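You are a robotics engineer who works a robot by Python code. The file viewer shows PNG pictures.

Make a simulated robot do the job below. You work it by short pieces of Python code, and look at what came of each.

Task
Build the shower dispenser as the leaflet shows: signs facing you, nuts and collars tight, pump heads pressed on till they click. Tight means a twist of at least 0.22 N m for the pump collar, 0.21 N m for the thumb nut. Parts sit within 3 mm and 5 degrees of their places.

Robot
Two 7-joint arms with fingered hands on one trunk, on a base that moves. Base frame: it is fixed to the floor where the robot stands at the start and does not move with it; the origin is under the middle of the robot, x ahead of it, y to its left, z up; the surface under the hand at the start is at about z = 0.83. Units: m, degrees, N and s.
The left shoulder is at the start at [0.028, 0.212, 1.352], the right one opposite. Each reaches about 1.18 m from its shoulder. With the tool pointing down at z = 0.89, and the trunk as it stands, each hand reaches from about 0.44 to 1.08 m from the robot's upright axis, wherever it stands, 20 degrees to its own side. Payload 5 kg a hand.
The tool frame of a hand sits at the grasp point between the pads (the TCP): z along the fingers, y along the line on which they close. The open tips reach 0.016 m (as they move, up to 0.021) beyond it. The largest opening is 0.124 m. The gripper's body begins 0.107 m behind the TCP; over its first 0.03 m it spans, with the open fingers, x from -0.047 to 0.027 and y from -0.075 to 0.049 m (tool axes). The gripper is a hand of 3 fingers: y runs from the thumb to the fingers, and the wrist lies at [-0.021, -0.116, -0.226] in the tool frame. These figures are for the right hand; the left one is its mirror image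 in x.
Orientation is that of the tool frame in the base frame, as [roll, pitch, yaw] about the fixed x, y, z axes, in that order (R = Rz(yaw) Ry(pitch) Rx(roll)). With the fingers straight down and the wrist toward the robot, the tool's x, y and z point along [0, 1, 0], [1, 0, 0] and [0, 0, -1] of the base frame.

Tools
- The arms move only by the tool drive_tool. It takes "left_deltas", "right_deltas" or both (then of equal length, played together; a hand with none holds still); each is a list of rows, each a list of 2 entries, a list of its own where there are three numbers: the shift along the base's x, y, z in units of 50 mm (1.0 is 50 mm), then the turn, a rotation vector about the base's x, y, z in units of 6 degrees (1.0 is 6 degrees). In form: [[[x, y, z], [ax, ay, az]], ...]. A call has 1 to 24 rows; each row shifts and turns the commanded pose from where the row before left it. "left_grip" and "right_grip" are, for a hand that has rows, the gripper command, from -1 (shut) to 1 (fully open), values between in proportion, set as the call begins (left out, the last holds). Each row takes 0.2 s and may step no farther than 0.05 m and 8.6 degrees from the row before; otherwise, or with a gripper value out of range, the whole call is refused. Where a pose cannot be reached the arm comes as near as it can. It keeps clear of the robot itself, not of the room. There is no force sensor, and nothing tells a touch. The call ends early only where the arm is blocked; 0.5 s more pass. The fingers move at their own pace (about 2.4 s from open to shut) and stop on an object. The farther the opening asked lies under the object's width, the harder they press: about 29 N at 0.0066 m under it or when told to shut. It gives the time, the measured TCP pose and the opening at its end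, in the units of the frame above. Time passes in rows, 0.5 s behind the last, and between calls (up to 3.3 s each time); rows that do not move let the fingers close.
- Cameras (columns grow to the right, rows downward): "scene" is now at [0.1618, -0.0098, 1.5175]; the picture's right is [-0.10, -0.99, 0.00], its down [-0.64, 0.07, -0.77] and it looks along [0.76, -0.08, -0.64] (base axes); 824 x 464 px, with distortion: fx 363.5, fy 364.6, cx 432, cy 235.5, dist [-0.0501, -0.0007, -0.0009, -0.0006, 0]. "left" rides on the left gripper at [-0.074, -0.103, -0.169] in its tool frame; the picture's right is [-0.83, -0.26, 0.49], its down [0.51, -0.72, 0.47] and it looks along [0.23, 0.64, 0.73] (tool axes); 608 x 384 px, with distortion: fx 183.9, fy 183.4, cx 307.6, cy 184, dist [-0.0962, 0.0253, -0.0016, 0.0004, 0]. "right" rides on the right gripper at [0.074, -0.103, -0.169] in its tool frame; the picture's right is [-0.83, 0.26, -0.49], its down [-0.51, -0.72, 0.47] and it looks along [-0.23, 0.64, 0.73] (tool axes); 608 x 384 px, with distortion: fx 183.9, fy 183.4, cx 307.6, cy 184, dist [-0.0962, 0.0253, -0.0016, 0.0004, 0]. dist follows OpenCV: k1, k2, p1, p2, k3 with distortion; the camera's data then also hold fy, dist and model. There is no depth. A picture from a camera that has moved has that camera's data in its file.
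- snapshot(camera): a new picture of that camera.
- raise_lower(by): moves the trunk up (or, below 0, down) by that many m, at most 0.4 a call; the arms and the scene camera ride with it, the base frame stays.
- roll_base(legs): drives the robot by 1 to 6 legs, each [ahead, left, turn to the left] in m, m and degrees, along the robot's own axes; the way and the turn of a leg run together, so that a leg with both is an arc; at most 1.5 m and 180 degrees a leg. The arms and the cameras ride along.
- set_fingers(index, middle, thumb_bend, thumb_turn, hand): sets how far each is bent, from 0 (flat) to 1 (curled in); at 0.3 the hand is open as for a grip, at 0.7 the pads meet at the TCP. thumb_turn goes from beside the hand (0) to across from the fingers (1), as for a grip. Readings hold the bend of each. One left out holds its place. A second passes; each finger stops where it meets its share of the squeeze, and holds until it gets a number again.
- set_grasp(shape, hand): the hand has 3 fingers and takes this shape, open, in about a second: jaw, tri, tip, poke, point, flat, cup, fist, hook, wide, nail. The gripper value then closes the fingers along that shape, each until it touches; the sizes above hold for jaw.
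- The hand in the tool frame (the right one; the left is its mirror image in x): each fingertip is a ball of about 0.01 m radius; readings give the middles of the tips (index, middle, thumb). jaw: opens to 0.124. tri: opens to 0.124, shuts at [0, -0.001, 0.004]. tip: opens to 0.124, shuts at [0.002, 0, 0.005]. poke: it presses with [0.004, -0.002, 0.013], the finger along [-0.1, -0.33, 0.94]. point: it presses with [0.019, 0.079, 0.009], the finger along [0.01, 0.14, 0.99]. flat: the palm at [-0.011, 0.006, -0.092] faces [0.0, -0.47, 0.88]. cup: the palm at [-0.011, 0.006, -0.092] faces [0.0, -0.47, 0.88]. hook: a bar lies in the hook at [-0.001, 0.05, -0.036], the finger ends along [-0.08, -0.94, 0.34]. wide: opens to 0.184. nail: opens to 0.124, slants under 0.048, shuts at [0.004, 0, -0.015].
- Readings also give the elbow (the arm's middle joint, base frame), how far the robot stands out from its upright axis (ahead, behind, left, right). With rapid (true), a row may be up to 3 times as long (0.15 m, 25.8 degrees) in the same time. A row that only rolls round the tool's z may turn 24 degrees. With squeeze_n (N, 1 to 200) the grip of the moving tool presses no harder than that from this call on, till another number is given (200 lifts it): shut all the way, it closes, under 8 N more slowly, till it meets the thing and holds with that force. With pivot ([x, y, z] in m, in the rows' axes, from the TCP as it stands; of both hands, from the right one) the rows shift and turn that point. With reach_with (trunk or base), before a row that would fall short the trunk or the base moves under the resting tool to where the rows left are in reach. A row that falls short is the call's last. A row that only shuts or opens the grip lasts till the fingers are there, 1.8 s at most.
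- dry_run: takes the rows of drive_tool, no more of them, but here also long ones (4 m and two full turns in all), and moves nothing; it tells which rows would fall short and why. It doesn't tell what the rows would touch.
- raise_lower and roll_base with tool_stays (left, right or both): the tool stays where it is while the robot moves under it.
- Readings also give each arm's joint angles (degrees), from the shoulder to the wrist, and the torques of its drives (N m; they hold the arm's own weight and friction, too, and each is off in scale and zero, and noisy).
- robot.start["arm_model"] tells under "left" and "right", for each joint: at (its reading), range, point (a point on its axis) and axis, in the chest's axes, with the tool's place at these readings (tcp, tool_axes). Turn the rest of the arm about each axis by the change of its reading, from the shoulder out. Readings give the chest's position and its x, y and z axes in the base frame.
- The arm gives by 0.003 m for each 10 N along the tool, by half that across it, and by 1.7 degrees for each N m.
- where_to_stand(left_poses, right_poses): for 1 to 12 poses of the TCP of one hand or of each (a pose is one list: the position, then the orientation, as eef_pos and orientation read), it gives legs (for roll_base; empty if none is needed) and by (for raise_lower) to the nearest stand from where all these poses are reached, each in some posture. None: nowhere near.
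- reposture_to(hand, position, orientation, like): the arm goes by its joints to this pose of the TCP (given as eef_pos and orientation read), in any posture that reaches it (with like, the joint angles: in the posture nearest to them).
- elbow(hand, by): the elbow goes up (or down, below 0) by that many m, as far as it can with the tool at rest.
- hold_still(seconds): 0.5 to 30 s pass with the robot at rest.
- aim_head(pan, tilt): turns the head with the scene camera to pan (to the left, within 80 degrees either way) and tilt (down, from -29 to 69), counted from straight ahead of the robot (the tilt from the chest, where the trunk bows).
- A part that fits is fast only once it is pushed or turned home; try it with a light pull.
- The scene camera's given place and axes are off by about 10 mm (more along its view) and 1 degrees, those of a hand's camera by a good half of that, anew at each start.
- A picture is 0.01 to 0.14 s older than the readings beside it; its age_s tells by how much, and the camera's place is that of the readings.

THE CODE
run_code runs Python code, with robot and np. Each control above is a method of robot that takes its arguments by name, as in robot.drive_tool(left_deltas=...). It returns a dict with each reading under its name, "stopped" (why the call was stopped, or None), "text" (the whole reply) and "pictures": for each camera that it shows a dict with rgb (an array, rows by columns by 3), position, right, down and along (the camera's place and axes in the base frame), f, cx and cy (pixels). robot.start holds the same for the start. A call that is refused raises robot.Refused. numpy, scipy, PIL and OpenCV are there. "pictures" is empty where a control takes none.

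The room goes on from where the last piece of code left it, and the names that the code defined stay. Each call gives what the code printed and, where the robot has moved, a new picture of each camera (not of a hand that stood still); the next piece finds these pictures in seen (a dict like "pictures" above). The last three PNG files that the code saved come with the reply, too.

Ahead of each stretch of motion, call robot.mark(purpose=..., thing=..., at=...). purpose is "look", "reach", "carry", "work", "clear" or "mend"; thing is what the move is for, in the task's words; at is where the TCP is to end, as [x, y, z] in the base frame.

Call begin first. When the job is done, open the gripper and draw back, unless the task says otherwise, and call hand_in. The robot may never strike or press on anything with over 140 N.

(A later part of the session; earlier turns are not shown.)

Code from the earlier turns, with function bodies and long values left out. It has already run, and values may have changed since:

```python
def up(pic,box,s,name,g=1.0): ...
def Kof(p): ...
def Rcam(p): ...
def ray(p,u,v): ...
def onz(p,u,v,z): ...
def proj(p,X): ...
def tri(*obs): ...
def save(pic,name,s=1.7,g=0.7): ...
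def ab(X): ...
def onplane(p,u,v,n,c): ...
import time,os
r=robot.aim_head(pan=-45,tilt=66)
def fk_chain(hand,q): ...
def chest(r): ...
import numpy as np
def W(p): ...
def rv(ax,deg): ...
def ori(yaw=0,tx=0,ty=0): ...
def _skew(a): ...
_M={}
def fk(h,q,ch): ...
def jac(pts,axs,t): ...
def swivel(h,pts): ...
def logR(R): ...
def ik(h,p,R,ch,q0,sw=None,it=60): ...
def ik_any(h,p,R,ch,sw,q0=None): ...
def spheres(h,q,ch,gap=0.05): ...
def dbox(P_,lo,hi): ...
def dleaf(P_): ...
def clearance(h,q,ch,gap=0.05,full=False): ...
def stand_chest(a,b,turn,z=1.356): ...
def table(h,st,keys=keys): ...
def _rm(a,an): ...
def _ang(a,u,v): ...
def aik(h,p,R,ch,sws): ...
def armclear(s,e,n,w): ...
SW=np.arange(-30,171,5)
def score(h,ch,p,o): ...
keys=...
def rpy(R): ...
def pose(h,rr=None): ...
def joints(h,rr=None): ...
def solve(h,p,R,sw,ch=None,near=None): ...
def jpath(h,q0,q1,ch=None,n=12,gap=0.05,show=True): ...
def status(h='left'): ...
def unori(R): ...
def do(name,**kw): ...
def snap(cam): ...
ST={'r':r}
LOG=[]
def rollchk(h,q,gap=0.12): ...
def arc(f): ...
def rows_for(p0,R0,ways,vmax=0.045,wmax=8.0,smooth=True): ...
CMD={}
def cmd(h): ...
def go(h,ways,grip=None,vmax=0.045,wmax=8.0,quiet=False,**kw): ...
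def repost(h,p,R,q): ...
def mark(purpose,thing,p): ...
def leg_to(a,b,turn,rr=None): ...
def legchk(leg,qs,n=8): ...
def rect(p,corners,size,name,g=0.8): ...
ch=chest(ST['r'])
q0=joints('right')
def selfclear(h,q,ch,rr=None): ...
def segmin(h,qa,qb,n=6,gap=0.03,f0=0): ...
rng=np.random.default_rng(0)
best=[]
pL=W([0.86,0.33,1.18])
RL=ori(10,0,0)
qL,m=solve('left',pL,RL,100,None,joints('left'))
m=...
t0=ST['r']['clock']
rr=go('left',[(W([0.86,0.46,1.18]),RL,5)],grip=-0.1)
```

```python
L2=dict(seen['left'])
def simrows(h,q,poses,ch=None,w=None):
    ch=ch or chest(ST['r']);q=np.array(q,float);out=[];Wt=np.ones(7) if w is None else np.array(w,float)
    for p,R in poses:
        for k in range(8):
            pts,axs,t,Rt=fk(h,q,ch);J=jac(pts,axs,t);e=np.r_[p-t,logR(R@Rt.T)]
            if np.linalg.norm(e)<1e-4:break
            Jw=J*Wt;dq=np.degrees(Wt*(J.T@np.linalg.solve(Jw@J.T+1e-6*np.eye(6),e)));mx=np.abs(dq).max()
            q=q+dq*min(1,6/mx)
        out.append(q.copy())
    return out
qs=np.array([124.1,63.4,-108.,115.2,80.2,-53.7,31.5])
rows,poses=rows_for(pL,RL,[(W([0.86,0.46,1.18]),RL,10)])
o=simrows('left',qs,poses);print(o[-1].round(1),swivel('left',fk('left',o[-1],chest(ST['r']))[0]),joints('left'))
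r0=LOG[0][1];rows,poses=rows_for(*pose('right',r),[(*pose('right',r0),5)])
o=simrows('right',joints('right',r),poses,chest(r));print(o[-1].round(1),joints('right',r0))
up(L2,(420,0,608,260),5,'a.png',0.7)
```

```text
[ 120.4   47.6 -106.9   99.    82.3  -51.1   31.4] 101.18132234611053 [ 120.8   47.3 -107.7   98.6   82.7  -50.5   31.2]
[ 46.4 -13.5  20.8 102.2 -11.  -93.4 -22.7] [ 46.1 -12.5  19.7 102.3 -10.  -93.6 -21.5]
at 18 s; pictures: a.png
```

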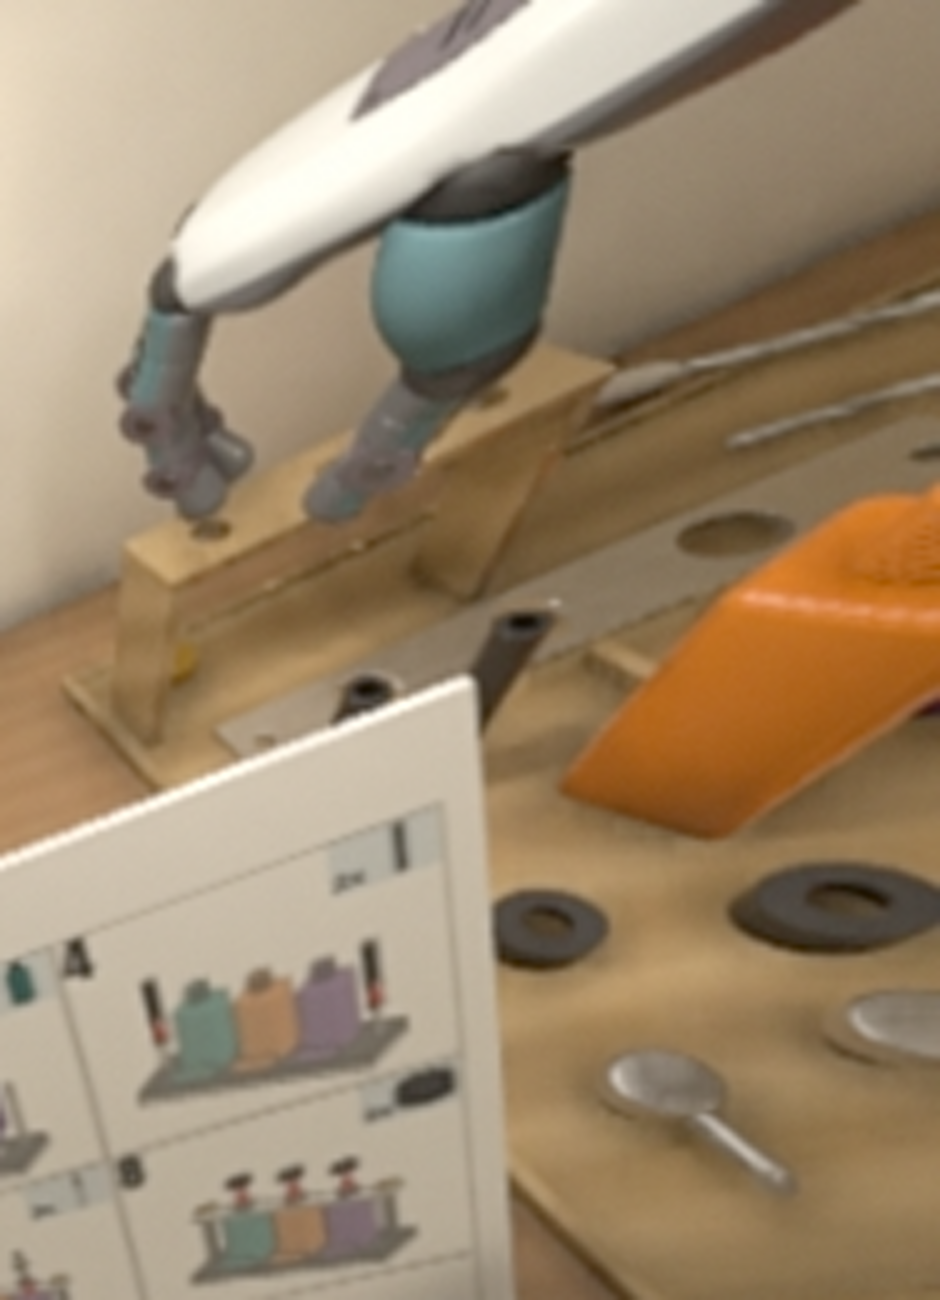

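```python
def plan(h,ways,q=None,start=None,gap=None,show=True,ch=None,vmax=0.045,wmax=8.0,every=1):
    q=joints(h) if q is None else q;p0,R0=start or cmd(h);ch=ch or chest(ST['r']);gap=ST['r'][h+'_finger_gap'] if gap is None else gap
    rows,poses=rows_for(p0,R0,ways,vmax,wmax);qs=simrows(h,q,poses,ch);rng_=_M[h]['rng'];worst=(9,);mm=999
    for i,(qq,(p,R)) in enumerate(zip(qs,poses)):
        pts=fk(h,qq,ch)[0];c=clearance(h,qq,ch,gap);mar=np.minimum(qq-rng_[:,0],rng_[:,1]-qq);sc=selfclear(h,qq,ch)
        worst=min(worst,c);mm=min(mm,mar.min())
        if show and (i%every==0 or i==len(qs)-1): print(i,ab(p).round(3),'elb',ab(pts[3]).round(2),'sw %.0f'%swivel(h,pts),'lim j%d %.0f'%(mar.argmin()+1,mar.min()),c,'self %.2f'%sc)
    print('rows',len(rows),'worst',worst,'joint margin %.0f'%mm,'q end',qs[-1].round(0));return qs[-1]
ch=chest(ST['r']);q0=joints('right')
pA=W([0.49,0.29,0.925]);RA=ori(70,-8,0)
qA,m=solve('right',pA,RA,20,None,q0);print(qA,m)
jpath('right',q0,qA,gap=0.03,n=10)
qe=plan('right',[(W([0.42,0.22,0.82]),ori(70,0,0)),(W([0.24,0.17,0.55]),ori(55,15,0)),(W([0.08,0.15,0.36]),ori(40,25,0))],q=qA,start=(pA,RA))
for st in ((0.29,-0.06,0),(0.3,-0.03,10)):
    chF=stand_chest(*st);pts,axs,t,R=fk('right',qe,chF);print(ab(pts[3]),ab(pts[5]),ab(t),clearance('right',qe,chF,0.03))
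```

```text
[  7.2028  20.188  -22.7522 142.1311  17.7938 -81.488    2.4572] 1.8688913819770505
0.00 tcp [0.509 0.69  0.993] elb [0.36 0.24 0.97] sw -21 tilt 0 (0.047, 'traystuff', 'fore')
0.10 tcp [0.497 0.681 0.995] elb [0.33 0.24 0.95] sw -16 tilt 4 (0.046, 'traystuff', 'fore')
0.20 tcp [0.491 0.665 0.995] elb [0.29 0.23 0.93] sw -10 tilt 7 (0.05, 'traystuff', 'fore')
0.30 tcp [0.49  0.643 0.993] elb [0.26 0.22 0.92] sw -5 tilt 10 (0.059, 'traystuff', 'fore')
0.40 tcp [0.492 0.613 0.988] elb [0.22 0.21 0.91] sw -0 tilt 12 (0.065, 'desk', 'fore')
0.50 tcp [0.496 0.576 0.98 ] elb [0.18 0.2  0.9 ] sw 4 tilt 13 (0.062, 'jamb', 'elbow')
0.60 tcp [0.501 0.532 0.97 ] elb [0.14 0.19 0.89] sw 9 tilt 13 (0.051, 'jamb', 'fore')
0.70 tcp [0.504 0.481 0.958] elb [0.1  0.18 0.89] sw 12 tilt 13 (0.039, 'leaflet', 'hand')
0.80 tcp [0.504 0.423 0.946] elb [0.07 0.16 0.89] sw 16 tilt 12 (0.041, 'jamb', 'fore')
0.90 tcp [0.5   0.359 0.934] elb [0.03 0.15 0.89] sw 18 tilt 10 (0.04, 'jamb', 'fore')
1.00 tcp [0.49  0.29  0.925] elb [-0.01  0.14  0.9 ] sw 20 tilt 8 (0.048, 'jamb', 'fore')
0 [0.472 0.272 0.899] elb [-0.03  0.12  0.9 ] sw 20 lim j4 2 (0.058, 'jamb', 'fore') self 0.00
1 [0.455 0.255 0.872] elb [-0.06  0.1   0.91] sw 20 lim j4 2 (0.068, 'jamb', 'fore') self -0.01
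2 [0.437 0.238 0.846] elb [-0.08  0.08  0.92] sw 19 lim j4 3 (0.08, 'jamb', 'fore') self -0.01
3 [0.42 0.22 0.82] elb [-0.1   0.06  0.93] sw 18 lim j4 4 (0.085, 'desk', 'hand') self -0.02
4 [0.397 0.214 0.786] elb [-0.12  0.04  0.94] sw 19 lim j4 6 (0.072, 'desk', 'hand') self -0.03
5 [0.375 0.208 0.752] elb [-0.14  0.03  0.95] sw 20 lim j4 8 (0.072, 'desk', 'hand') self -0.02
6 [0.352 0.201 0.719] elb [-0.15  0.01  0.96] sw 21 lim j4 11 (0.076, 'desk', 'hand') self -0.02
7 [0.33  0.195 0.685] elb [-0.16  0.    0.97] sw 22 lim j4 14 (0.08, 'desk', 'hand') self -0.03
8 [0.308 0.189 0.651] elb [-0.17 -0.01  0.98] sw 23 lim j4 18 (0.084, 'desk', 'hand') self -0.04
9 [0.285 0.182 0.618] elb [-0.17 -0.02  0.98] sw 25 lim j4 22 (0.088, 'desk', 'hand') self -0.05
10 [0.262 0.176 0.584] elb [-0.17 -0.03  0.98] sw 28 lim j4 26 (0.092, 'desk', 'hand') self -0.07
11 [0.24 0.17 0.55] elb [-0.17 -0.03  0.98] sw 32 lim j4 30 (0.096, 'desk', 'hand') self -0.08
12 [0.213 0.167 0.518] elb [-0.17 -0.04  0.99] sw 40 lim j4 35 (0.096, 'desk', 'hand') self -0.08
13 [0.187 0.163 0.487] elb [-0.17 -0.04  0.99] sw 51 lim j4 40 (0.096, 'desk', 'hand') self -0.06
14 [0.16  0.16  0.455] elb [-0.16 -0.04  0.98] sw 63 lim j1 41 (0.097, 'desk', 'hand') self -0.05
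15 [0.133 0.157 0.423] elb [-0.16 -0.04  0.98] sw 75 lim j1 42 (0.089, 'jamb', 'hand') self -0.03
16 [0.107 0.153 0.392] elb [-0.15 -0.03  0.97] sw 86 lim j1 43 (0.082, 'jamb', 'hand') self -0.01
17 [0.08 0.15 0.36] elb [-0.14 -0.02  0.96] sw 95 lim j2 45 (0.079, 'jamb', 'hand') self 0.00
rows 18 worst (0.058, 'jamb', 'fore') joint margin 2 q end [-21.  22. -14.  81.   9. -30.  13.]
[-0.0895 -0.2607  0.9635] [-0.0286  0.0032  0.6129] [-0.0065  0.011   0.3596] (0.09, 'ljamb', 'elbow')
[-0.1086 -0.1617  0.9635] [-0.0028  0.0876  0.6129] [0.0203 0.0914 0.3596] (0.127, 'jamb', 'hand')
at 18 s; pictures: none, as the robot has not moved
```

```python
pA=W([0.495,0.285,0.91]);RA=ori(70,-6,0)
qA,m=solve('right',pA,RA,17,None,q0);print(qA,m,jpath('right',q0,qA,gap=0.03,n=12,show=False))
mark('clear','right hand out of the way',W([0.08,0.13,0.42]))
rr=repost('right',pA,RA,qA)
ways=[(W([0.42,0.23,0.80]),ori(70,0,0)),(W([0.24,0.19,0.58]),ori(55,12,0)),(W([0.07,0.17,0.42]),ori(40,20,0))]
rows,poses=rows_for(*pose('right'),ways)
print(robot.dry_run(right_deltas=rows)['text'])
qe=plan('right',ways,every=3)
```

```text
[  6.7718  17.7788 -23.2472 140.4996  16.1023 -82.8938   0.7275] 3.5003526967146286 (0.029, 'leaflet', 'hand')
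STOPPED reposture_to stopped (right hand): the arm was blocked; the commanded pose is now the measured one
t 20.0 stop stopped (right hand): the arm was blocked; the commanded pose is now the measured one | right tcp [0.5278 0.5701 1.013 ] ori [ 48.5 -14.8  11.4] gap 0.0257 sw 15 q [ 29.4  12.1 -11.2 123.9   4.4 -84.8   0.7] tq [24.66, 2.52, 4.55, 11.84, -0.18, 1.84, 0.23] (-0.002, 'jamb', 'elbow')
every row is in reach
right fingertips at the last pose, as now bent (base frame): [[0.173, -0.099, 0.409], [0.166, -0.121, 0.409], [0.13, -0.095, 0.426]]
0 [0.517 0.536 0.992] elb [0.12 0.23 0.9 ] sw 15 lim j4 17 (0.016, 'jamb', 'elbow') self 0.04
3 [0.485 0.434 0.928] elb [0.05 0.16 0.89] sw 16 lim j4 10 (0.035, 'jamb', 'fore') self 0.04
6 [0.452 0.332 0.864] elb [-0.02  0.08  0.89] sw 16 lim j4 7 (0.058, 'jamb', 'fore') self -0.01
9 [0.42 0.23 0.8 ] elb [-0.08  0.02  0.92] sw 13 lim j4 6 (0.065, 'desk', 'hand') self -0.04
12 [0.343 0.213 0.706] elb [-0.14 -0.03  0.96] sw 17 lim j4 13 (0.064, 'desk', 'hand') self -0.02
15 [0.266 0.196 0.611] elb [-0.16 -0.06  0.99] sw 26 lim j4 23 (0.074, 'desk', 'hand') self -0.06
18 [0.183 0.183 0.527] elb [-0.17 -0.08  1.  ] sw 53 lim j4 34 (0.079, 'desk', 'hand') self -0.04
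21 [0.098 0.173 0.447] elb [-0.17 -0.08  1.  ] sw 88 lim j1 36 (0.063, 'jamb', 'hand') self 0.01
22 [0.07 0.17 0.42] elb [-0.17 -0.07  0.99] sw 96 lim j1 37 (0.062, 'jamb', 'hand') self 0.03
rows 23 worst (0.016, 'jamb', 'elbow') joint margin 6 q end [-29.  20.  -5.  92.  13. -31.   4.]
at 20 s; pictures: scene, right
```

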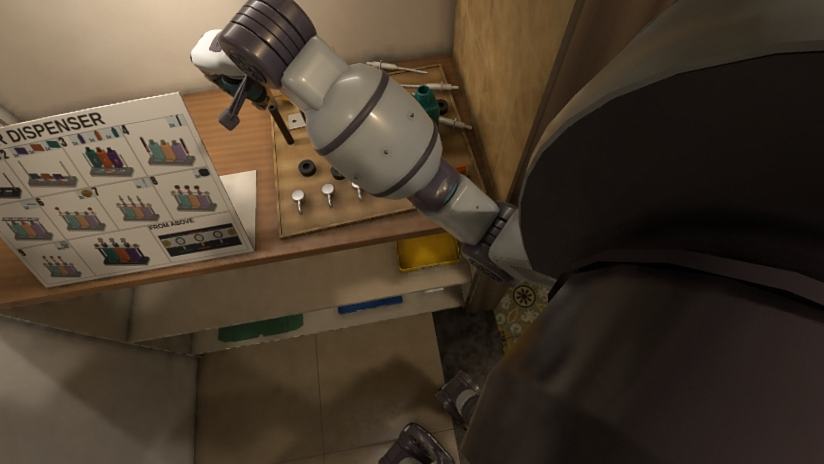

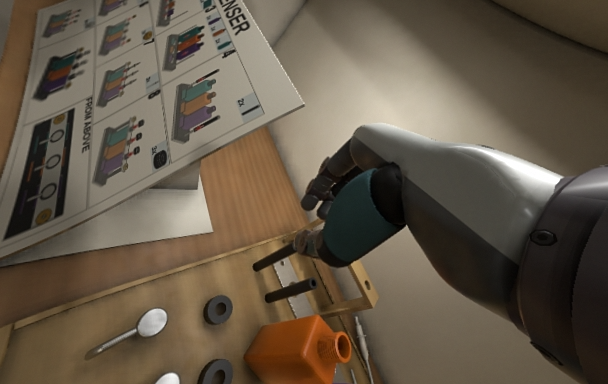

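```python
S6=dict(seen['scene']);R3=dict(seen['right'])
def legsim(leg,hands=('left','right'),n=8):
    x,y,hd=ST['r']['robot x, y, heading'];c,Rc=chest(ST['r']);o=np.array([x,y,0]);q={h:joints(h) for h in hands}
    for f in np.linspace(0,1,n+1):
        t_=np.radians(leg[2])*f;d=rv([0,0,1],hd+np.degrees(t_/2))@np.array([leg[0],leg[1],0])*f*(np.sinc(t_/2/np.pi));Rz=rv([0,0,1],np.degrees(t_))
        ch=(o+d+Rz@(c-o),Rz@Rc);s=str(ab(o+d)[:2].round(2))
        for h in hands:
            q[h]=simrows(h,q[h],[pose(h)],ch)[0];pts=fk(h,q[h],ch)[0];sw=swivel(h,pts)
            s+=' | %s elb %s sw %.0f %s'%(h[0],ab(pts[3]).round(2),sw,clearance(h,q[h],ch,0.04))
            if h=='right':
                q2,m=solve(h,*pose(h),sw+15,ch,q[h]);s+=' +15: %s q %s'%(clearance(h,q2,ch,0.04)[0],q[h][:4].round(0))
        print(s)
    return q,ch
for st in ((0.42,-0.07,10),(0.46,-0.08,15)):
    leg=leg_to(*st);print(st,leg);qq,chF=legsim(leg,n=6)
```

```text
(0.42, -0.07, 10) [0.06383395339820347, 0.1286954989481265, -25.099999999999998]
[ 0.28 -0.08] | l elb [ 0.93 -0.09  1.45] sw 102 (0.087, 'leaflet', 'tip') | r elb [0.14 0.25 0.91] sw 15 (-0.003, 'jamb', 'elbow') +15: -0.074 q [ 29.  12. -11. 124.]
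[ 0.3  -0.08] | l elb [ 0.96 -0.08  1.45] sw 101 (0.087, 'leaflet', 'tip') | r elb [0.15 0.24 0.91] sw 15 (0.011, 'jamb', 'elbow') +15: -0.059 q [ 30.  12. -13. 123.]
[ 0.33 -0.08] | l elb [ 0.99 -0.07  1.44] sw 100 (0.087, 'leaflet', 'tip') | r elb [0.16 0.23 0.91] sw 15 (0.024, 'jamb', 'elbow') +15: -0.045 q [ 31.  11. -15. 123.]
[ 0.35 -0.08] | l elb [ 1.03 -0.06  1.44] sw 99 (0.087, 'leaflet', 'tip') | r elb [0.16 0.22 0.91] sw 15 (0.038, 'jamb', 'elbow') +15: -0.031 q [ 31.  11. -17. 122.]
[ 0.37 -0.08] | l elb [ 1.05 -0.05  1.43] sw 97 (0.065, 'leftwall', 'elbow') | r elb [0.17 0.21 0.91] sw 16 (0.048, 'leaflet', 'hand') +15: -0.018 q [ 32.  10. -19. 122.]
[ 0.4  -0.08] | l elb [ 1.08 -0.04  1.42] sw 96 (0.037, 'leftwall', 'elbow') | r elb [0.18 0.2  0.91] sw 16 (0.048, 'leaflet', 'hand') +15: -0.005 q [ 32.   9. -20. 122.]
[ 0.42 -0.07] | l elb [ 1.11 -0.02  1.4 ] sw 93 (0.011, 'leftwall', 'elbow') | r elb [0.19 0.19 0.91] sw 16 (0.048, 'leaflet', 'hand') +15: 0.003 q [ 33.   9. -22. 122.]
(0.46, -0.08, 15) [0.07710505514358225, 0.16610727375427425, -20.1]
[ 0.28 -0.08] | l elb [ 0.93 -0.09  1.45] sw 102 (0.087, 'leaflet', 'tip') | r elb [0.14 0.25 0.91] sw 15 (-0.003, 'jamb', 'elbow') +15: -0.074 q [ 29.  12. -11. 124.]
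[ 0.31 -0.08] | l elb [ 0.97 -0.08  1.45] sw 102 (0.087, 'leaflet', 'tip') | r elb [0.15 0.24 0.91] sw 16 (0.012, 'jamb', 'elbow') +15: -0.058 q [ 29.  13. -12. 124.]
[ 0.34 -0.09] | l elb [ 1.   -0.07  1.45] sw 101 (0.087, 'leaflet', 'tip') | r elb [0.16 0.23 0.91] sw 16 (0.026, 'jamb', 'elbow') +15: -0.043 q [ 29.  13. -12. 124.]
[ 0.37 -0.09] | l elb [ 1.04 -0.06  1.45] sw 101 (0.083, 'leftwall', 'elbow') | r elb [0.17 0.22 0.91] sw 17 (0.04, 'jamb', 'elbow') +15: -0.028 q [ 29.  13. -13. 125.]
[ 0.4  -0.09] | l elb [ 1.07 -0.04  1.44] sw 100 (0.05, 'leftwall', 'elbow') | r elb [0.18 0.21 0.91] sw 17 (0.048, 'leaflet', 'hand') +15: -0.013 q [ 29.  14. -13. 125.]
[ 0.43 -0.08] | l elb [ 1.1  -0.02  1.44] sw 99 (0.017, 'leftwall', 'elbow') | r elb [0.19 0.2  0.91] sw 18 (0.048, 'leaflet', 'hand') +15: -0.003 q [ 29.  14. -14. 125.]
[ 0.46 -0.08] | l elb [ 1.13 -0.    1.44] sw 98 (-0.015, 'leftwall', 'elbow') | r elb [0.2  0.19 0.91] sw 19 (0.048, 'leaflet', 'hand') +15: 0.006 q [ 29.  15. -14. 126.]
at 20 s; pictures: none, as the robot has not moved
```

```python
for sw in (25,35,45): print(sw,solve('right',pA,RA,sw,None,q0)[0].round(1))
p,R=pose('right')
for sw in (15,10,5,0):
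    q,m=solve('right',p,R,sw,None,joints('right'));print(sw,ab(fk('right',q,chest(ST['r']))[0][3]).round(3),q.round(0),clearance('right',q,chest(ST['r']),0.03))
mark('mend','right elbow away from the door jamb',p)
rr=do('elbow',hand='right',by=-0.012);CMD.pop('right',None);status('right');print(ab(rr['right_elbow']))
ways=[(W([0.50,0.40,0.95]),ori(55,-10,5)),(W([0.44,0.24,0.82]),ori(65,0,0)),(W([0.24,0.19,0.58]),ori(55,12,0)),(W([0.07,0.17,0.42]),ori(40,20,0))]
qe=plan('right',ways,every=1)
```

```text
25 [ 10.3  24.4 -28.  140.6  16.9 -80.7   8.4]
35 [ 15.7  32.1 -34.8 140.6  17.7 -77.9  17.8]
45 [ 22.7  39.2 -43.1 140.6  17.9 -74.9  27.3]
15 [0.141 0.251 0.91 ] [ 29.  12. -11. 124.   4. -85.   0.] (-0.001, 'jamb', 'elbow')
10 [0.166 0.229 0.903] [ 29.   8.  -8. 124.   3. -85.  -4.] (0.03, 'jamb', 'elbow')
5 [0.192 0.208 0.898] [ 28.   4.  -6. 124.   1. -85.  -9.] (0.048, 'leaflet', 'hand')
0 [0.218 0.186 0.897] [ 28.  -1.  -3. 124.  -1. -85. -13.] (0.048, 'leaflet', 'hand')
t 20.8 stop None | right tcp [0.5288 0.5684 1.014 ] ori [ 48.6 -14.8  11.3] gap 0.0257 sw 8 q [ 28.4   6.2  -7.3 123.8   2.2 -85.2  -5.7] tq [24.78, 2.23, 3.09, 12.32, -0.03, 1.78, 0.19] (0.043, 'jamb', 'elbow')
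[0.1735 0.222  0.904 ]
0 [0.523 0.535 1.001] elb [0.16 0.2  0.89] sw 8 lim j4 17 (0.037, 'leaflet', 'hand') self 0.00
1 [0.517 0.501 0.988] elb [0.15 0.17 0.88] sw 7 lim j4 14 (0.03, 'leaflet', 'hand') self -0.01
2 [0.512 0.467 0.976] elb [0.14 0.15 0.88] sw 7 lim j4 11 (0.032, 'leaflet', 'hand') self -0.01
3 [0.506 0.434 0.963] elb [0.12 0.12 0.88] sw 6 lim j4 9 (0.042, 'leaflet', 'hand') self -0.02
4 [0.5  0.4  0.95] elb [0.11 0.1  0.87] sw 5 lim j4 7 (0.056, 'leaflet', 'tip') self -0.02
5 [0.488 0.368 0.924] elb [0.08 0.07 0.87] sw 5 lim j4 6 (0.074, 'leaflet', 'hand') self -0.03
6 [0.476 0.336 0.898] elb [0.05 0.04 0.88] sw 4 lim j4 5 (0.09, 'leaflet', 'hand') self -0.05
7 [0.464 0.304 0.872] elb [0.03 0.02 0.88] sw 4 lim j4 5 (0.092, 'desk', 'hand') self -0.06
8 [0.452 0.272 0.846] elb [ 0.   -0.01  0.89] sw 3 lim j4 5 (0.072, 'desk', 'hand') self -0.07
9 [0.44 0.24 0.82] elb [-0.02 -0.03  0.9 ] sw 2 lim j4 5 (0.067, 'desk', 'hand') self -0.07
10 [0.415 0.234 0.79 ] elb [-0.05 -0.04  0.92] sw 3 lim j4 7 (0.053, 'desk', 'hand') self -0.06
11 [0.39  0.227 0.76 ] elb [-0.07 -0.06  0.93] sw 4 lim j4 9 (0.05, 'desk', 'hand') self -0.06
12 [0.365 0.221 0.73 ] elb [-0.09 -0.07  0.94] sw 6 lim j4 11 (0.055, 'desk', 'hand') self -0.05
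13 [0.34  0.215 0.7  ] elb [-0.1  -0.08  0.95] sw 9 lim j4 13 (0.059, 'desk', 'hand') self -0.04
14 [0.315 0.209 0.67 ] elb [-0.12 -0.09  0.96] sw 12 lim j4 16 (0.064, 'desk', 'hand') self -0.03
15 [0.29  0.202 0.64 ] elb [-0.13 -0.09  0.97] sw 16 lim j4 19 (0.068, 'desk', 'hand') self -0.04
16 [0.265 0.196 0.61 ] elb [-0.13 -0.1   0.98] sw 21 lim j4 23 (0.073, 'desk', 'hand') self -0.06
17 [0.24 0.19 0.58] elb [-0.14 -0.1   0.99] sw 27 lim j4 26 (0.077, 'desk', 'hand') self -0.07
18 [0.212 0.187 0.553] elb [-0.14 -0.11  0.99] sw 37 lim j4 30 (0.078, 'desk', 'hand') self -0.06
19 [0.183 0.183 0.527] elb [-0.15 -0.11  0.99] sw 49 lim j4 34 (0.079, 'desk', 'hand') self -0.04
20 [0.155 0.18  0.5  ] elb [-0.15 -0.11  0.99] sw 61 lim j1 35 (0.079, 'desk', 'hand') self -0.03
21 [0.127 0.177 0.473] elb [-0.15 -0.1   0.99] sw 73 lim j1 35 (0.071, 'jamb', 'hand') self -0.01
22 [0.098 0.173 0.447] elb [-0.15 -0.1   0.99] sw 83 lim j1 36 (0.063, 'jamb', 'hand') self 0.01
23 [0.07 0.17 0.42] elb [-0.15 -0.09  0.99] sw 91 lim j1 37 (0.062, 'jamb', 'hand') self 0.03
rows 24 worst (0.03, 'leaflet', 'hand') joint margin 5 q end [-29.  16.  -1.  92.  16. -32.  -4.]
at 21 s; pictures: scene
```

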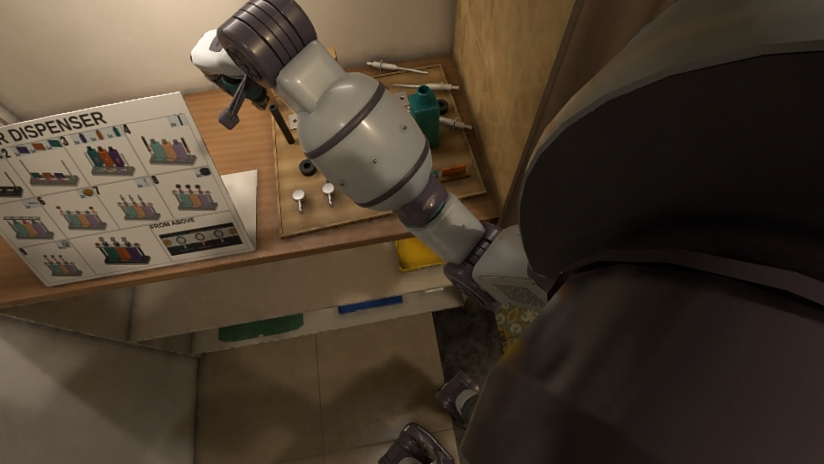

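```python
ch=chest(ST['r'])
print('A35',selfclear('right',solve('right',pA,RA,35,None,q0)[0],ch),'A25',selfclear('right',solve('right',pA,RA,25,None,q0)[0],ch),'now',selfclear('right',joints('right'),ch))
def robust(ways,need):
    rows,poses=rows_for(*pose('right'),ways);q=joints('right')
    for p,R in poses:
        s=''
        for sw in (5,15,25,35,45):
            qq,m=solve('right',p,R,sw,None,q);c=clearance('right',qq,ch,0.03,full=True);cj=[x[0] for x in c if x[1]=='jamb']
            s+=' | %d: self %4d jamb %4s'%(sw,1000*selfclear('right',qq,ch),int(1000*cj[0]) if cj else '-')
        print(ab(p).round(2),s,int(m),clearance('right',solve('right',p,R,10,None,q)[0],ch,0.03))
robust([(W([0.50,0.42,0.92]),ori(52,-10,5)),(W([0.52,0.25,0.86]),ori(70,-10,0)),(W([0.45,0.2,0.7]),ori(75,-10,0))],0)
```

```text
A35 0.061639856967945425 A25 0.028622012344026296 now 0.011941042537688226
[0.52 0.53 0.99]  | 5: self  -20 jamb   79 | 15: self   39 jamb   22 | 25: self   94 jamb  -26 | 35: self  147 jamb  -73 | 45: self  200 jamb  -89 17 (0.04, 'leaflet', 'hand')
[0.51 0.49 0.97]  | 5: self  -24 jamb   88 | 15: self   38 jamb   30 | 25: self   92 jamb  -25 | 35: self  144 jamb  -69 | 45: self  185 jamb  -93 14 (0.035, 'leaflet', 'hand')
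[0.51 0.46 0.94]  | 5: self  -22 jamb   88 | 15: self   39 jamb   45 | 25: self   88 jamb   -4 | 35: self  124 jamb  -49 | 45: self  160 jamb  -92 12 (0.037, 'leaflet', 'hand')
[0.5  0.42 0.92]  | 5: self  -20 jamb   89 | 15: self   26 jamb   51 | 25: self   62 jamb    9 | 35: self  100 jamb  -35 | 45: self  132 jamb  -72 10 (0.045, 'leaflet', 'hand')
[0.5  0.39 0.91]  | 5: self  -32 jamb   96 | 15: self    8 jamb   57 | 25: self   46 jamb   19 | 35: self   84 jamb  -20 | 45: self  114 jamb  -60 9 (0.048, 'leaflet', 'tip')
[0.51 0.35 0.9 ]  | 5: self  -43 jamb  103 | 15: self   -7 jamb   65 | 25: self   32 jamb   27 | 35: self   66 jamb   -9 | 45: self   97 jamb  -50 8 (0.058, 'leaflet', 'tip')
[0.51 0.32 0.88]  | 5: self  -58 jamb  109 | 15: self  -18 jamb   74 | 25: self   19 jamb   35 | 35: self   50 jamb   -1 | 45: self   81 jamb  -42 7 (0.074, 'leaflet', 'tip')
[0.52 0.28 0.87]  | 5: self  -65 jamb  117 | 15: self  -26 jamb   83 | 25: self    4 jamb   45 | 35: self   35 jamb    8 | 45: self   67 jamb  -36 7 (0.093, 'leaflet', 'tip')
[0.52 0.25 0.86]  | 5: self  -67 jamb  125 | 15: self  -40 jamb   92 | 25: self   -9 jamb   53 | 35: self   22 jamb   16 | 45: self   53 jamb  -33 7 (0.101, 'desk', 'hand')
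[0.51 0.24 0.83]  | 5: self  -79 jamb  126 | 15: self  -48 jamb   95 | 25: self  -18 jamb   63 | 35: self   11 jamb   25 | 45: self   36 jamb  -17 9 (0.082, 'desk', 'hand')
[0.49 0.23 0.8 ]  | 5: self  -72 jamb  130 | 15: self  -48 jamb   99 | 25: self  -25 jamb   69 | 35: self   -2 jamb   37 | 45: self   20 jamb   -2 11 (0.071, 'desk', 'hand')
[0.48 0.22 0.76]  | 5: self  -77 jamb  135 | 15: self  -54 jamb  106 | 25: self  -32 jamb   76 | 35: self  -10 jamb   46 | 45: self    9 jamb   13 13 (0.071, 'desk', 'hand')
[0.46 0.21 0.73]  | 5: self  -71 jamb  138 | 15: self  -52 jamb  115 | 25: self  -32 jamb   85 | 35: self  -13 jamb   55 | 45: self    5 jamb   25 16 (0.08, 'desk', 'hand')
[0.45 0.2  0.7 ]  | 5: self  -65 jamb  142 | 15: self  -46 jamb  120 | 25: self  -29 jamb   95 | 35: self  -12 jamb   66 | 45: self   -2 jamb   36 19 (0.09, 'desk', 'hand')
at 21 s; pictures: none, as the robot has not moved
```

```python
for st in ((0.36,-0.09,3),):
    leg=leg_to(*st);print(st,leg);qq,chF=legsim(leg,n=6)
    fake={'robot x, y, heading':[*W([st[0],st[1],0])[:2],st[2]-56.3]}
    ways=[(W([0.47,0.42,1.0]),ori(35,-15,5)),(W([0.33,0.30,0.90]),ori(15,0,0)),(W([0.22,0.22,0.80]),ori(5,10,0)),(W([0.08,0.12,0.5]),ori(5,15,0))]
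    rows,poses=rows_for(*pose('right'),ways);q=qq['right']
    for p,R in poses[::2]:
        s=''
        for sw in (5,15,25,35,45):
            q2,m=solve('right',p,R,sw,chF,q);c=clearance('right',q2,chF,0.03,full=True);cj=[x[0] for x in c if x[1]=='jamb']
            s+=' | %d: self %4d jamb %4s'%(sw,1000*selfclear('right',q2,chF,fake),int(1000*cj[0]) if cj else '-')
        print(ab(p).round(2),s,int(m),clearance('right',solve('right',p,R,15,chF,q)[0],chF,0.03))
    ch_=stand_chest(*st)
    for k,v in keys.items():
        sc=score('left',ch_,*v);print('%-9s'%k,' '.join('%4d'%(1000*x) for x in sc[18::2]))
    print(SW[18::2])
```

```text
(0.36, -0.09, 3) [0.01725107648086277, 0.08187774780253051, -32.099999999999994]
[ 0.28 -0.08] | l elb [ 0.93 -0.09  1.45] sw 102 (0.089, 'leaflet', 'tip') | r elb [0.18 0.22 0.9 ] sw 8 (0.042, 'jamb', 'elbow') +15: -0.042 q [ 28.   6.  -7. 124.]
[ 0.29 -0.08] | l elb [ 0.96 -0.09  1.44] sw 101 (0.089, 'leaflet', 'tip') | r elb [0.18 0.21 0.9 ] sw 8 (0.047, 'leaflet', 'hand') +15: -0.028 q [ 30.   5. -11. 122.]
[ 0.3  -0.09] | l elb [ 0.98 -0.08  1.44] sw 99 (0.089, 'leaflet', 'tip') | r elb [0.19 0.2  0.91] sw 8 (0.047, 'leaflet', 'hand') +15: -0.015 q [ 32.   3. -14. 119.]
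[ 0.32 -0.09] | l elb [ 1.   -0.07  1.42] sw 97 (0.089, 'leaflet', 'tip') | r elb [0.19 0.19 0.91] sw 7 (0.047, 'leaflet', 'hand') +15: -0.001 q [ 33.   1. -18. 117.]
[ 0.33 -0.09] | l elb [ 1.02 -0.07  1.41] sw 94 (0.089, 'leaflet', 'tip') | r elb [0.2  0.18 0.92] sw 7 (0.047, 'leaflet', 'hand') +15: 0.013 q [ 34.  -1. -21. 116.]
[ 0.35 -0.09] | l elb [ 1.04 -0.06  1.39] sw 91 (0.079, 'leftwall', 'elbow') | r elb [0.21 0.17 0.92] sw 7 (0.047, 'leaflet', 'hand') +15: 0.027 q [ 35.  -2. -24. 114.]
[ 0.36 -0.09] | l elb [ 1.06 -0.05  1.36] sw 87 (0.064, 'leftwall', 'elbow') | r elb [0.22 0.16 0.92] sw 7 (0.047, 'leaflet', 'hand') +15: 0.037 q [ 36.  -4. -28. 112.]
[0.51 0.53 1.01]  | 5: self  -20 jamb  127 | 15: self   18 jamb   78 | 25: self   67 jamb   27 | 35: self  118 jamb  -20 | 45: self  170 jamb  -54 26 (0.043, 'leaflet', 'hand')
[0.48 0.46 1.  ]  | 5: self  -63 jamb  133 | 15: self    0 jamb   95 | 25: self   54 jamb   58 | 35: self  109 jamb   16 | 45: self  163 jamb  -21 15 (0.067, 'leaflet', 'tip')
[0.44 0.4  0.98]  | 5: self  -47 jamb  141 | 15: self    6 jamb  110 | 25: self   56 jamb   77 | 35: self   96 jamb   42 | 45: self  133 jamb   11 7 (0.11, 'jamb', 'fore')
[0.39 0.35 0.94]  | 5: self  -62 jamb  151 | 15: self  -13 jamb  126 | 25: self   23 jamb   97 | 35: self   63 jamb   70 | 45: self   99 jamb   44 3 (0.126, 'jamb', 'fore')
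[0.33 0.3  0.9 ]  | 5: self  -59 jamb  149 | 15: self  -25 jamb  147 | 25: self    9 jamb  127 | 35: self   40 jamb  107 | 45: self   72 jamb   86 0 (0.117, 'desk', 'hand')
[0.27 0.26 0.85]  | 5: self  -46 jamb  121 | 15: self  -21 jamb  121 | 25: self    5 jamb  121 | 35: self   31 jamb  121 | 45: self   53 jamb  121 0 (0.067, 'desk', 'hand')
[0.22 0.22 0.8 ]  | 5: self  -39 jamb   80 | 15: self  -12 jamb   80 | 25: self    7 jamb   80 | 35: self   27 jamb   80 | 45: self   47 jamb   80 1 (0.044, 'desk', 'hand')
[0.19 0.2  0.73]  | 5: self  -43 jamb   64 | 15: self  -16 jamb   64 | 25: self    6 jamb   64 | 35: self   18 jamb   64 | 45: self   18 jamb   64 9 (0.03, 'ljamb', 'elbow')
[0.15 0.17 0.65]  | 5: self  -56 jamb   66 | 15: self  -20 jamb   66 | 25: self    0 jamb   66 | 35: self    0 jamb   66 | 45: self    0 jamb   66 18 (0.001, 'ljamb', 'elbow')
[0.11 0.14 0.57]  | 5: self -106 jamb   85 | 15: self  -55 jamb   85 | 25: self  -14 jamb   85 | 35: self  -14 jamb   85 | 45: self  -14 jamb   85 28 (0.029, 'ljamb', 'elbow')
[0.08 0.12 0.5 ]  | 5: self -141 jamb  108 | 15: self  -99 jamb  108 | 25: self  -74 jamb  108 | 35: self  -25 jamb  108 | 45: self    2 jamb  108 31 (0.098, 'ljamb', 'elbow')
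signR       72   67   67   82  115  111  100  102   95 -200 -200 -200
head       129  125  122  118  116  114  113 -200 -200 -200 -200 -200
pumpR       43   44   49   54   68   74   80   86   90 -200 -200 -200
nut        -57  -57  -58  -53  -38  -23   -9    3 -200 -200 -200 -200
signL      -18  -12   -3    7   19   30   38   45   52 -200 -200 -200
signR2     -32  -25  -13    0   15   31   43   51 -200 -200 -200 -200
bottleL     39   51   63   73   81   90   87   74   63 -200 -200 -200
scr+70      15   30   46   62   67   52   38   25 -200 -200 -200 -200
scr-70      25   39   50   62   58   46   35   24   14    5 -200 -200
scrR+70   -200 -200   38   61   44   25    9    0 -200 -200 -200 -200
scrR-70      3   22   42   61   45   30   15    2 -200 -200 -200 -200
[ 60  70  80  90 100 110 120 130 140 150 160 170]
at 21 s; pictures: none, as the robot has not moved
```

```python
mark('reach','stand square to the shelf',pose('left')[0])
rr=do('roll_base',legs=[leg],tool_stays='both');CMD.clear()
status('right');status('left');x,y,hd=rr['robot x, y, heading'];print(ab([x,y,0]),hd+56.3,rr['chest position'])
ways=[(W([0.47,0.42,0.98]),ori(35,-15,5)),(W([0.36,0.28,0.87]),ori(20,0,0)),(W([0.30,0.23,0.70]),ori(15,5,0)),(W([0.12,0.17,0.45]),ori(10,10,0))]
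qe=plan('right',ways,every=1)
```

```text
t 26.1 stop None | right tcp [0.5328 0.5677 1.0144] ori [ 48.9 -14.8  11.7] gap 0.0257 sw 7 q [ 35.9  -4.4 -27.7 112.1   9.2 -80.6 -14.5] tq [27.0, -11.18, 2.96, 12.49, 0.26, 1.92, 0.17] (0.043, 'leaflet', 'hand')
t 26.1 stop None | left tcp [0.8643 0.4582 1.1794] ori [10.2  0.   0. ] gap 0.0552 sw 87 q [ 129.8   88.7 -109.4  122.3   69.2  -67.7   44.3] tq [16.82, -16.59, 20.07, -0.43, -0.89, 0.58, 0.44] (0.066, 'leftwall', 'elbow')
[ 0.3638 -0.0885  0.    ] 3.3999999999999986 [0.2562, 0.2677, 1.3554]
0 [0.517 0.531 1.006] elb [0.21 0.12 0.91] sw 5 lim j2 19 (0.04, 'leaflet', 'hand') self -0.02
1 [0.501 0.494 0.997] elb [0.21 0.09 0.89] sw 3 lim j2 20 (0.048, 'leaflet', 'hand') self -0.05
2 [0.486 0.457 0.989] elb [0.2  0.05 0.88] sw 2 lim j4 16 (0.067, 'leaflet', 'hand') self -0.09
3 [0.47 0.42 0.98] elb [0.19 0.   0.88] sw -1 lim j4 11 (0.088, 'leaflet', 'tip') self -0.08
4 [0.448 0.392 0.958] elb [ 0.18 -0.03  0.87] sw -2 lim j4 9 (0.113, 'leaflet', 'tip') self -0.09
5 [0.426 0.364 0.936] elb [ 0.17 -0.07  0.87] sw -3 lim j4 7 (0.138, 'leaflet', 'tip') self -0.09
6 [0.404 0.336 0.914] elb [ 0.15 -0.1   0.87] sw -5 lim j4 5 (0.135, 'desk', 'hand') self -0.10
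7 [0.382 0.308 0.892] elb [ 0.14 -0.14  0.88] sw -6 lim j4 4 (0.111, 'desk', 'hand') self -0.09
8 [0.36 0.28 0.87] elb [ 0.13 -0.17  0.89] sw -7 lim j4 2 (0.088, 'desk', 'hand') self -0.09
9 [0.348 0.27  0.836] elb [ 0.11 -0.2   0.9 ] sw -7 lim j4 5 (0.055, 'desk', 'hand') self -0.09
10 [0.336 0.26  0.802] elb [ 0.1  -0.22  0.91] sw -6 lim j4 7 (0.027, 'desk', 'hand') self -0.09
11 [0.324 0.25  0.768] elb [ 0.09 -0.24  0.91] sw -6 lim j4 10 (0.014, 'desk', 'hand') self -0.09
12 [0.312 0.24  0.734] elb [ 0.08 -0.25  0.92] sw -5 lim j4 13 (0.021, 'desk', 'hand') self -0.10
13 [0.3  0.23 0.7 ] elb [ 0.07 -0.26  0.93] sw -4 lim j4 16 (0.03, 'desk', 'hand') self -0.09
14 [0.274 0.221 0.664] elb [ 0.05 -0.27  0.94] sw 1 lim j4 20 (0.037, 'desk', 'hand') self -0.07
15 [0.249 0.213 0.629] elb [ 0.04 -0.27  0.94] sw 6 lim j4 24 (0.045, 'desk', 'hand') self -0.04
16 [0.223 0.204 0.593] elb [ 0.02 -0.27  0.95] sw 13 lim j4 28 (0.053, 'desk', 'hand') self -0.02
17 [0.197 0.196 0.557] elb [ 0.01 -0.27  0.95] sw 21 lim j4 33 (0.059, 'ljamb', 'elbow') self -0.00
18 [0.171 0.187 0.521] elb [ 0.   -0.27  0.95] sw 30 lim j4 38 (0.063, 'ljamb', 'elbow') self -0.00
19 [0.146 0.179 0.486] elb [-0.01 -0.26  0.95] sw 39 lim j2 41 (0.061, 'jamb', 'hand') self -0.01
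20 [0.12 0.17 0.45] elb [-0.01 -0.25  0.95] sw 48 lim j2 43 (0.064, 'jamb', 'hand') self -0.01
rows 21 worst (0.014, 'desk', 'hand') joint margin 2 q end [-18.  20. -11.  94.   6. -33.  12.]
at 26 s; pictures: scene, right, left
```

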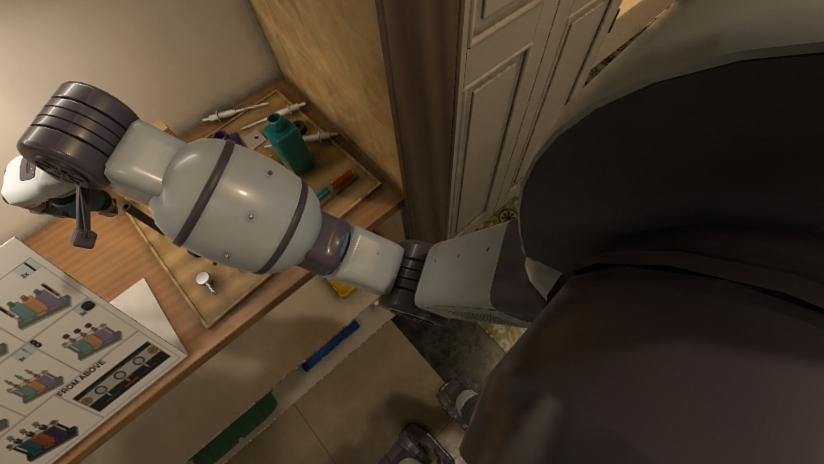

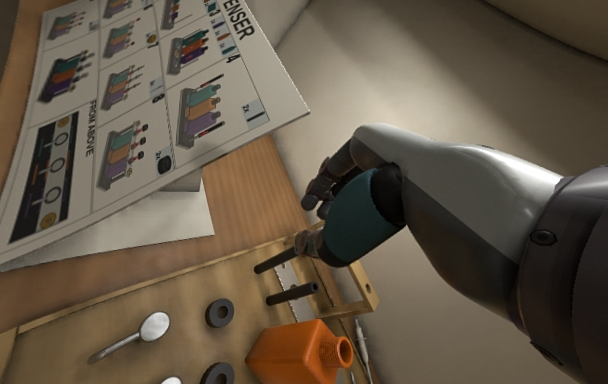

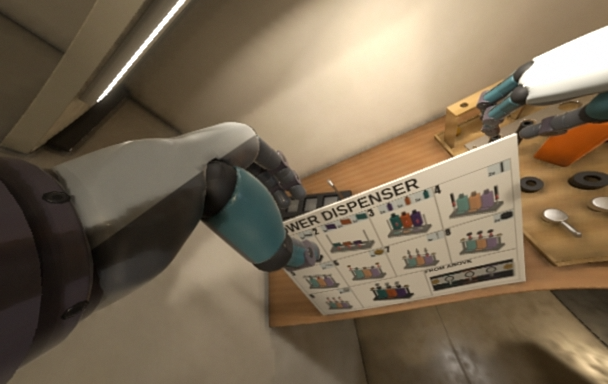

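```python
R4=dict(seen['right']);S7=dict(seen['scene'])
mark('clear','right hand out of the way',W([0.10,0.15,0.47]))
w1=[(W([0.47,0.43,0.97]),ori(35,-12,5)),(W([0.36,0.30,0.885]),ori(25,0,0))]
plan('right',w1,show=False)
rr=go('right',w1,vmax=0.035)
R5=snap('right');save(R5,'a.png',2.3,0.6)
w2=[(W([0.31,0.225,0.80]),ori(30,0,0)),(W([0.26,0.20,0.66]),ori(25,5,0)),(W([0.10,0.15,0.47]),ori(15,10,0))]
plan('right',w2)
print(robot.dry_run(right_deltas=rows_for(*cmd('right'),w2)[0])['text'])
```

```text
rows 9 worst (0.042, 'leaflet', 'hand') joint margin 3 q end [ -1.   5. -24. 141.  -3. -89.   1.]
t 28.8 stop None | right tcp [0.3608 0.2989 0.8861] ori [25.1 -0.2  0. ] gap 0.0257 sw 21 q [  9.6  23.  -36.1 141.5   2.5 -89.   23.4] tq [9.57, 3.26, 4.56, 13.42, -0.39, 1.48, 0.12] (0.103, 'desk', 'hand')
   err mm [ 0.8 -1.1  1.1] deg [-0.18  0.08  0.1 ]
0 [0.343 0.275 0.857] elb [-0.05 -0.08  0.92] sw 23 lim j4 3 (0.076, 'desk', 'hand') self -0.01
1 [0.327 0.25  0.828] elb [-0.08 -0.11  0.93] sw 26 lim j4 3 (0.058, 'desk', 'hand') self -0.01
2 [0.31  0.225 0.8  ] elb [-0.11 -0.14  0.96] sw 29 lim j4 4 (0.056, 'desk', 'hand') self -0.00
3 [0.298 0.219 0.765] elb [-0.12 -0.15  0.97] sw 30 lim j4 7 (0.047, 'desk', 'hand') self -0.00
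4 [0.285 0.212 0.73 ] elb [-0.12 -0.16  0.97] sw 32 lim j4 11 (0.052, 'desk', 'hand') self -0.01
5 [0.272 0.206 0.695] elb [-0.12 -0.17  0.97] sw 34 lim j4 15 (0.056, 'desk', 'hand') self -0.01
6 [0.26 0.2  0.66] elb [-0.12 -0.18  0.97] sw 35 lim j4 19 (0.061, 'desk', 'hand') self -0.01
7 [0.233 0.192 0.628] elb [-0.13 -0.18  0.98] sw 42 lim j4 23 (0.068, 'desk', 'hand') self -0.02
8 [0.207 0.183 0.597] elb [-0.13 -0.19  0.99] sw 49 lim j4 27 (0.075, 'desk', 'hand') self -0.02
9 [0.18  0.175 0.565] elb [-0.14 -0.2   1.  ] sw 57 lim j4 31 (0.082, 'desk', 'hand') self -0.03
10 [0.153 0.167 0.533] elb [-0.14 -0.2   1.  ] sw 65 lim j4 36 (0.079, 'jamb', 'hand') self -0.03
11 [0.127 0.158 0.502] elb [-0.13 -0.2   1.  ] sw 74 lim j4 41 (0.078, 'jamb', 'hand') self -0.02
12 [0.1  0.15 0.47] elb [-0.13 -0.2   0.99] sw 81 lim j4 46 (0.084, 'jamb', 'hand') self 0.00
rows 13 worst (0.047, 'desk', 'hand') joint margin 3 q end [-16.  37. -27.  98.  -1. -31.  35.]
every row is in reach
right fingertips at the last pose, as now bent (base frame): [[0.188, -0.076, 0.461], [0.173, -0.094, 0.461], [0.149, -0.053, 0.47]]
at 29 s; pictures: scene, right, a.png
```

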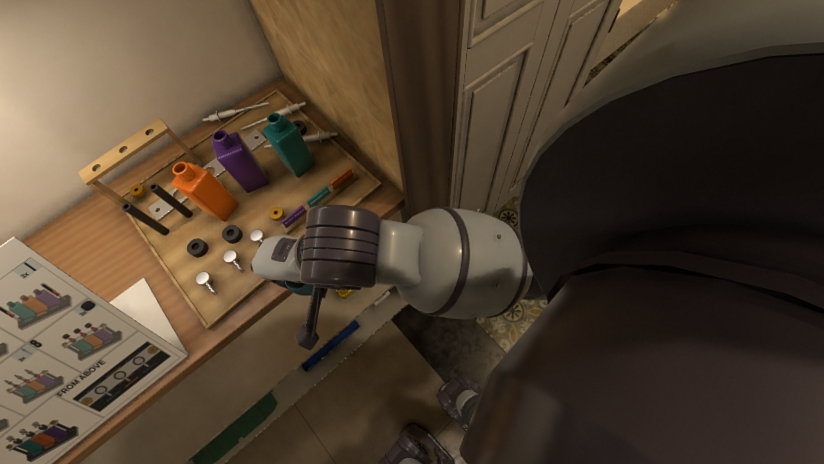

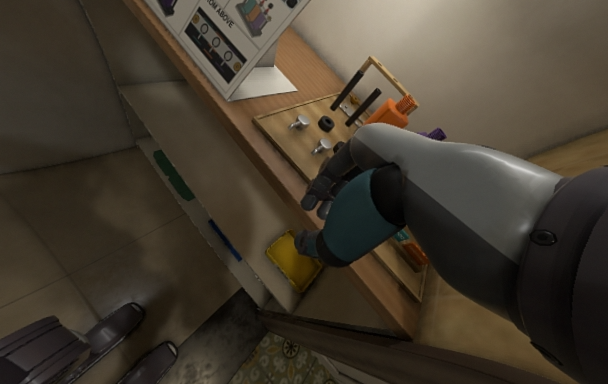

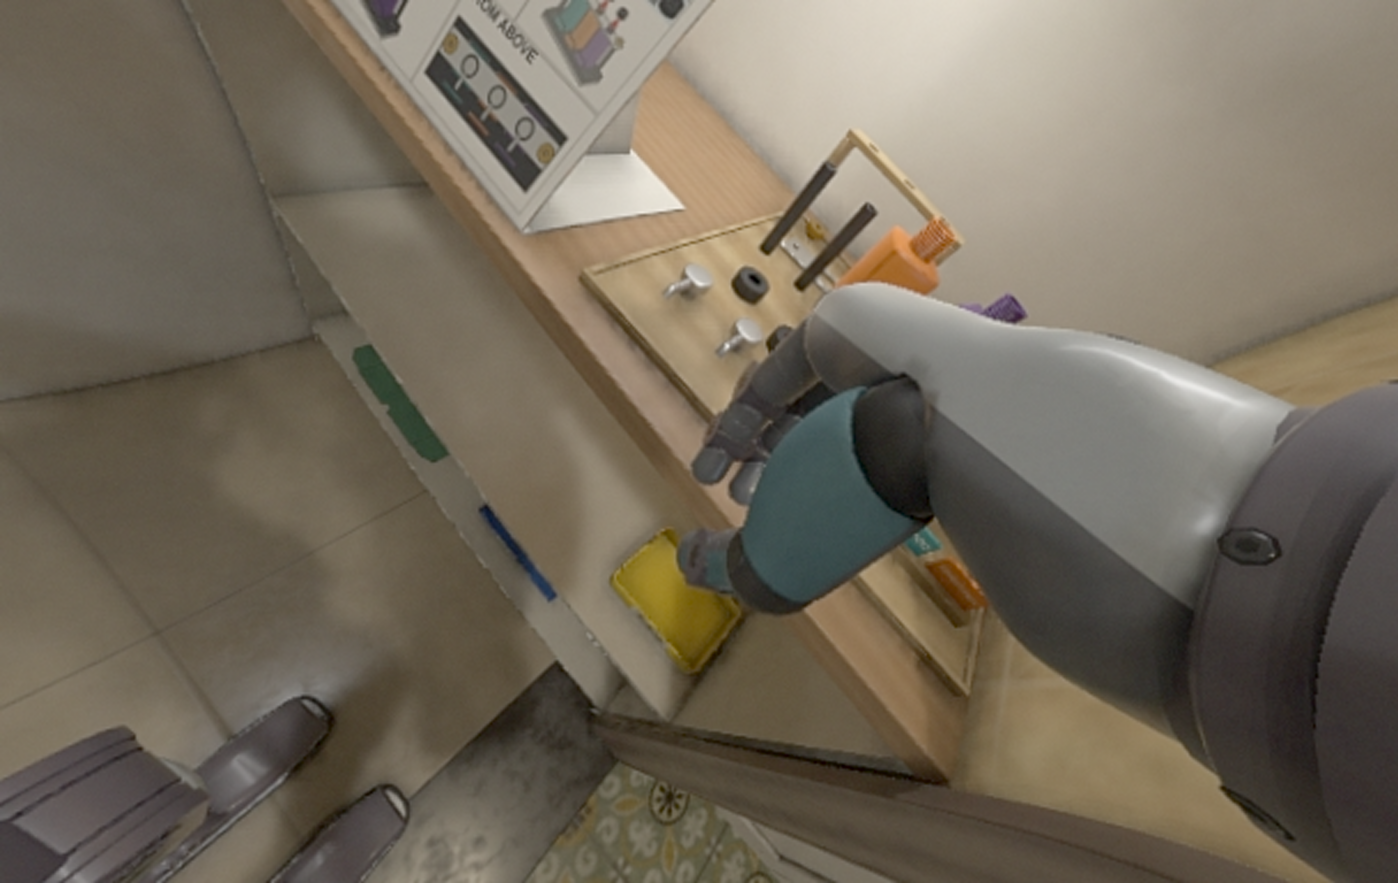

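```python
S8=dict(seen['scene'])
w2=[(W([0.31,0.225,0.80]),ori(30,0,0)),(W([0.25,0.19,0.66]),ori(25,5,0))]
mark('clear','right hand out of the way',w2[-1][0])
rr=go('right',w2,vmax=0.035)
rr=do('aim_head',pan=8,tilt=48)
S9=snap('scene');print(ab(S9['position']))
up(S9,(330,90,640,370),4.5,'a.png',0.65)
```

```text
t 31.1 stop None | right tcp [0.2516 0.1868 0.6588] ori [25.1  5.   0.2] gap 0.0259 sw 37 q [-13.9  36.5 -32.3 125.6  -3.5 -53.6  28.6] tq [-2.15, 9.94, 3.81, 15.37, -0.29, 1.26, 0.08] (0.075, 'desk', 'hand')
   err mm [ 1.6 -3.2 -1.2] deg [-0.08 -0.18  0.1 ]
[0.3843 0.0642 1.5039]
at 33 s; pictures: scene, right, a.png
```

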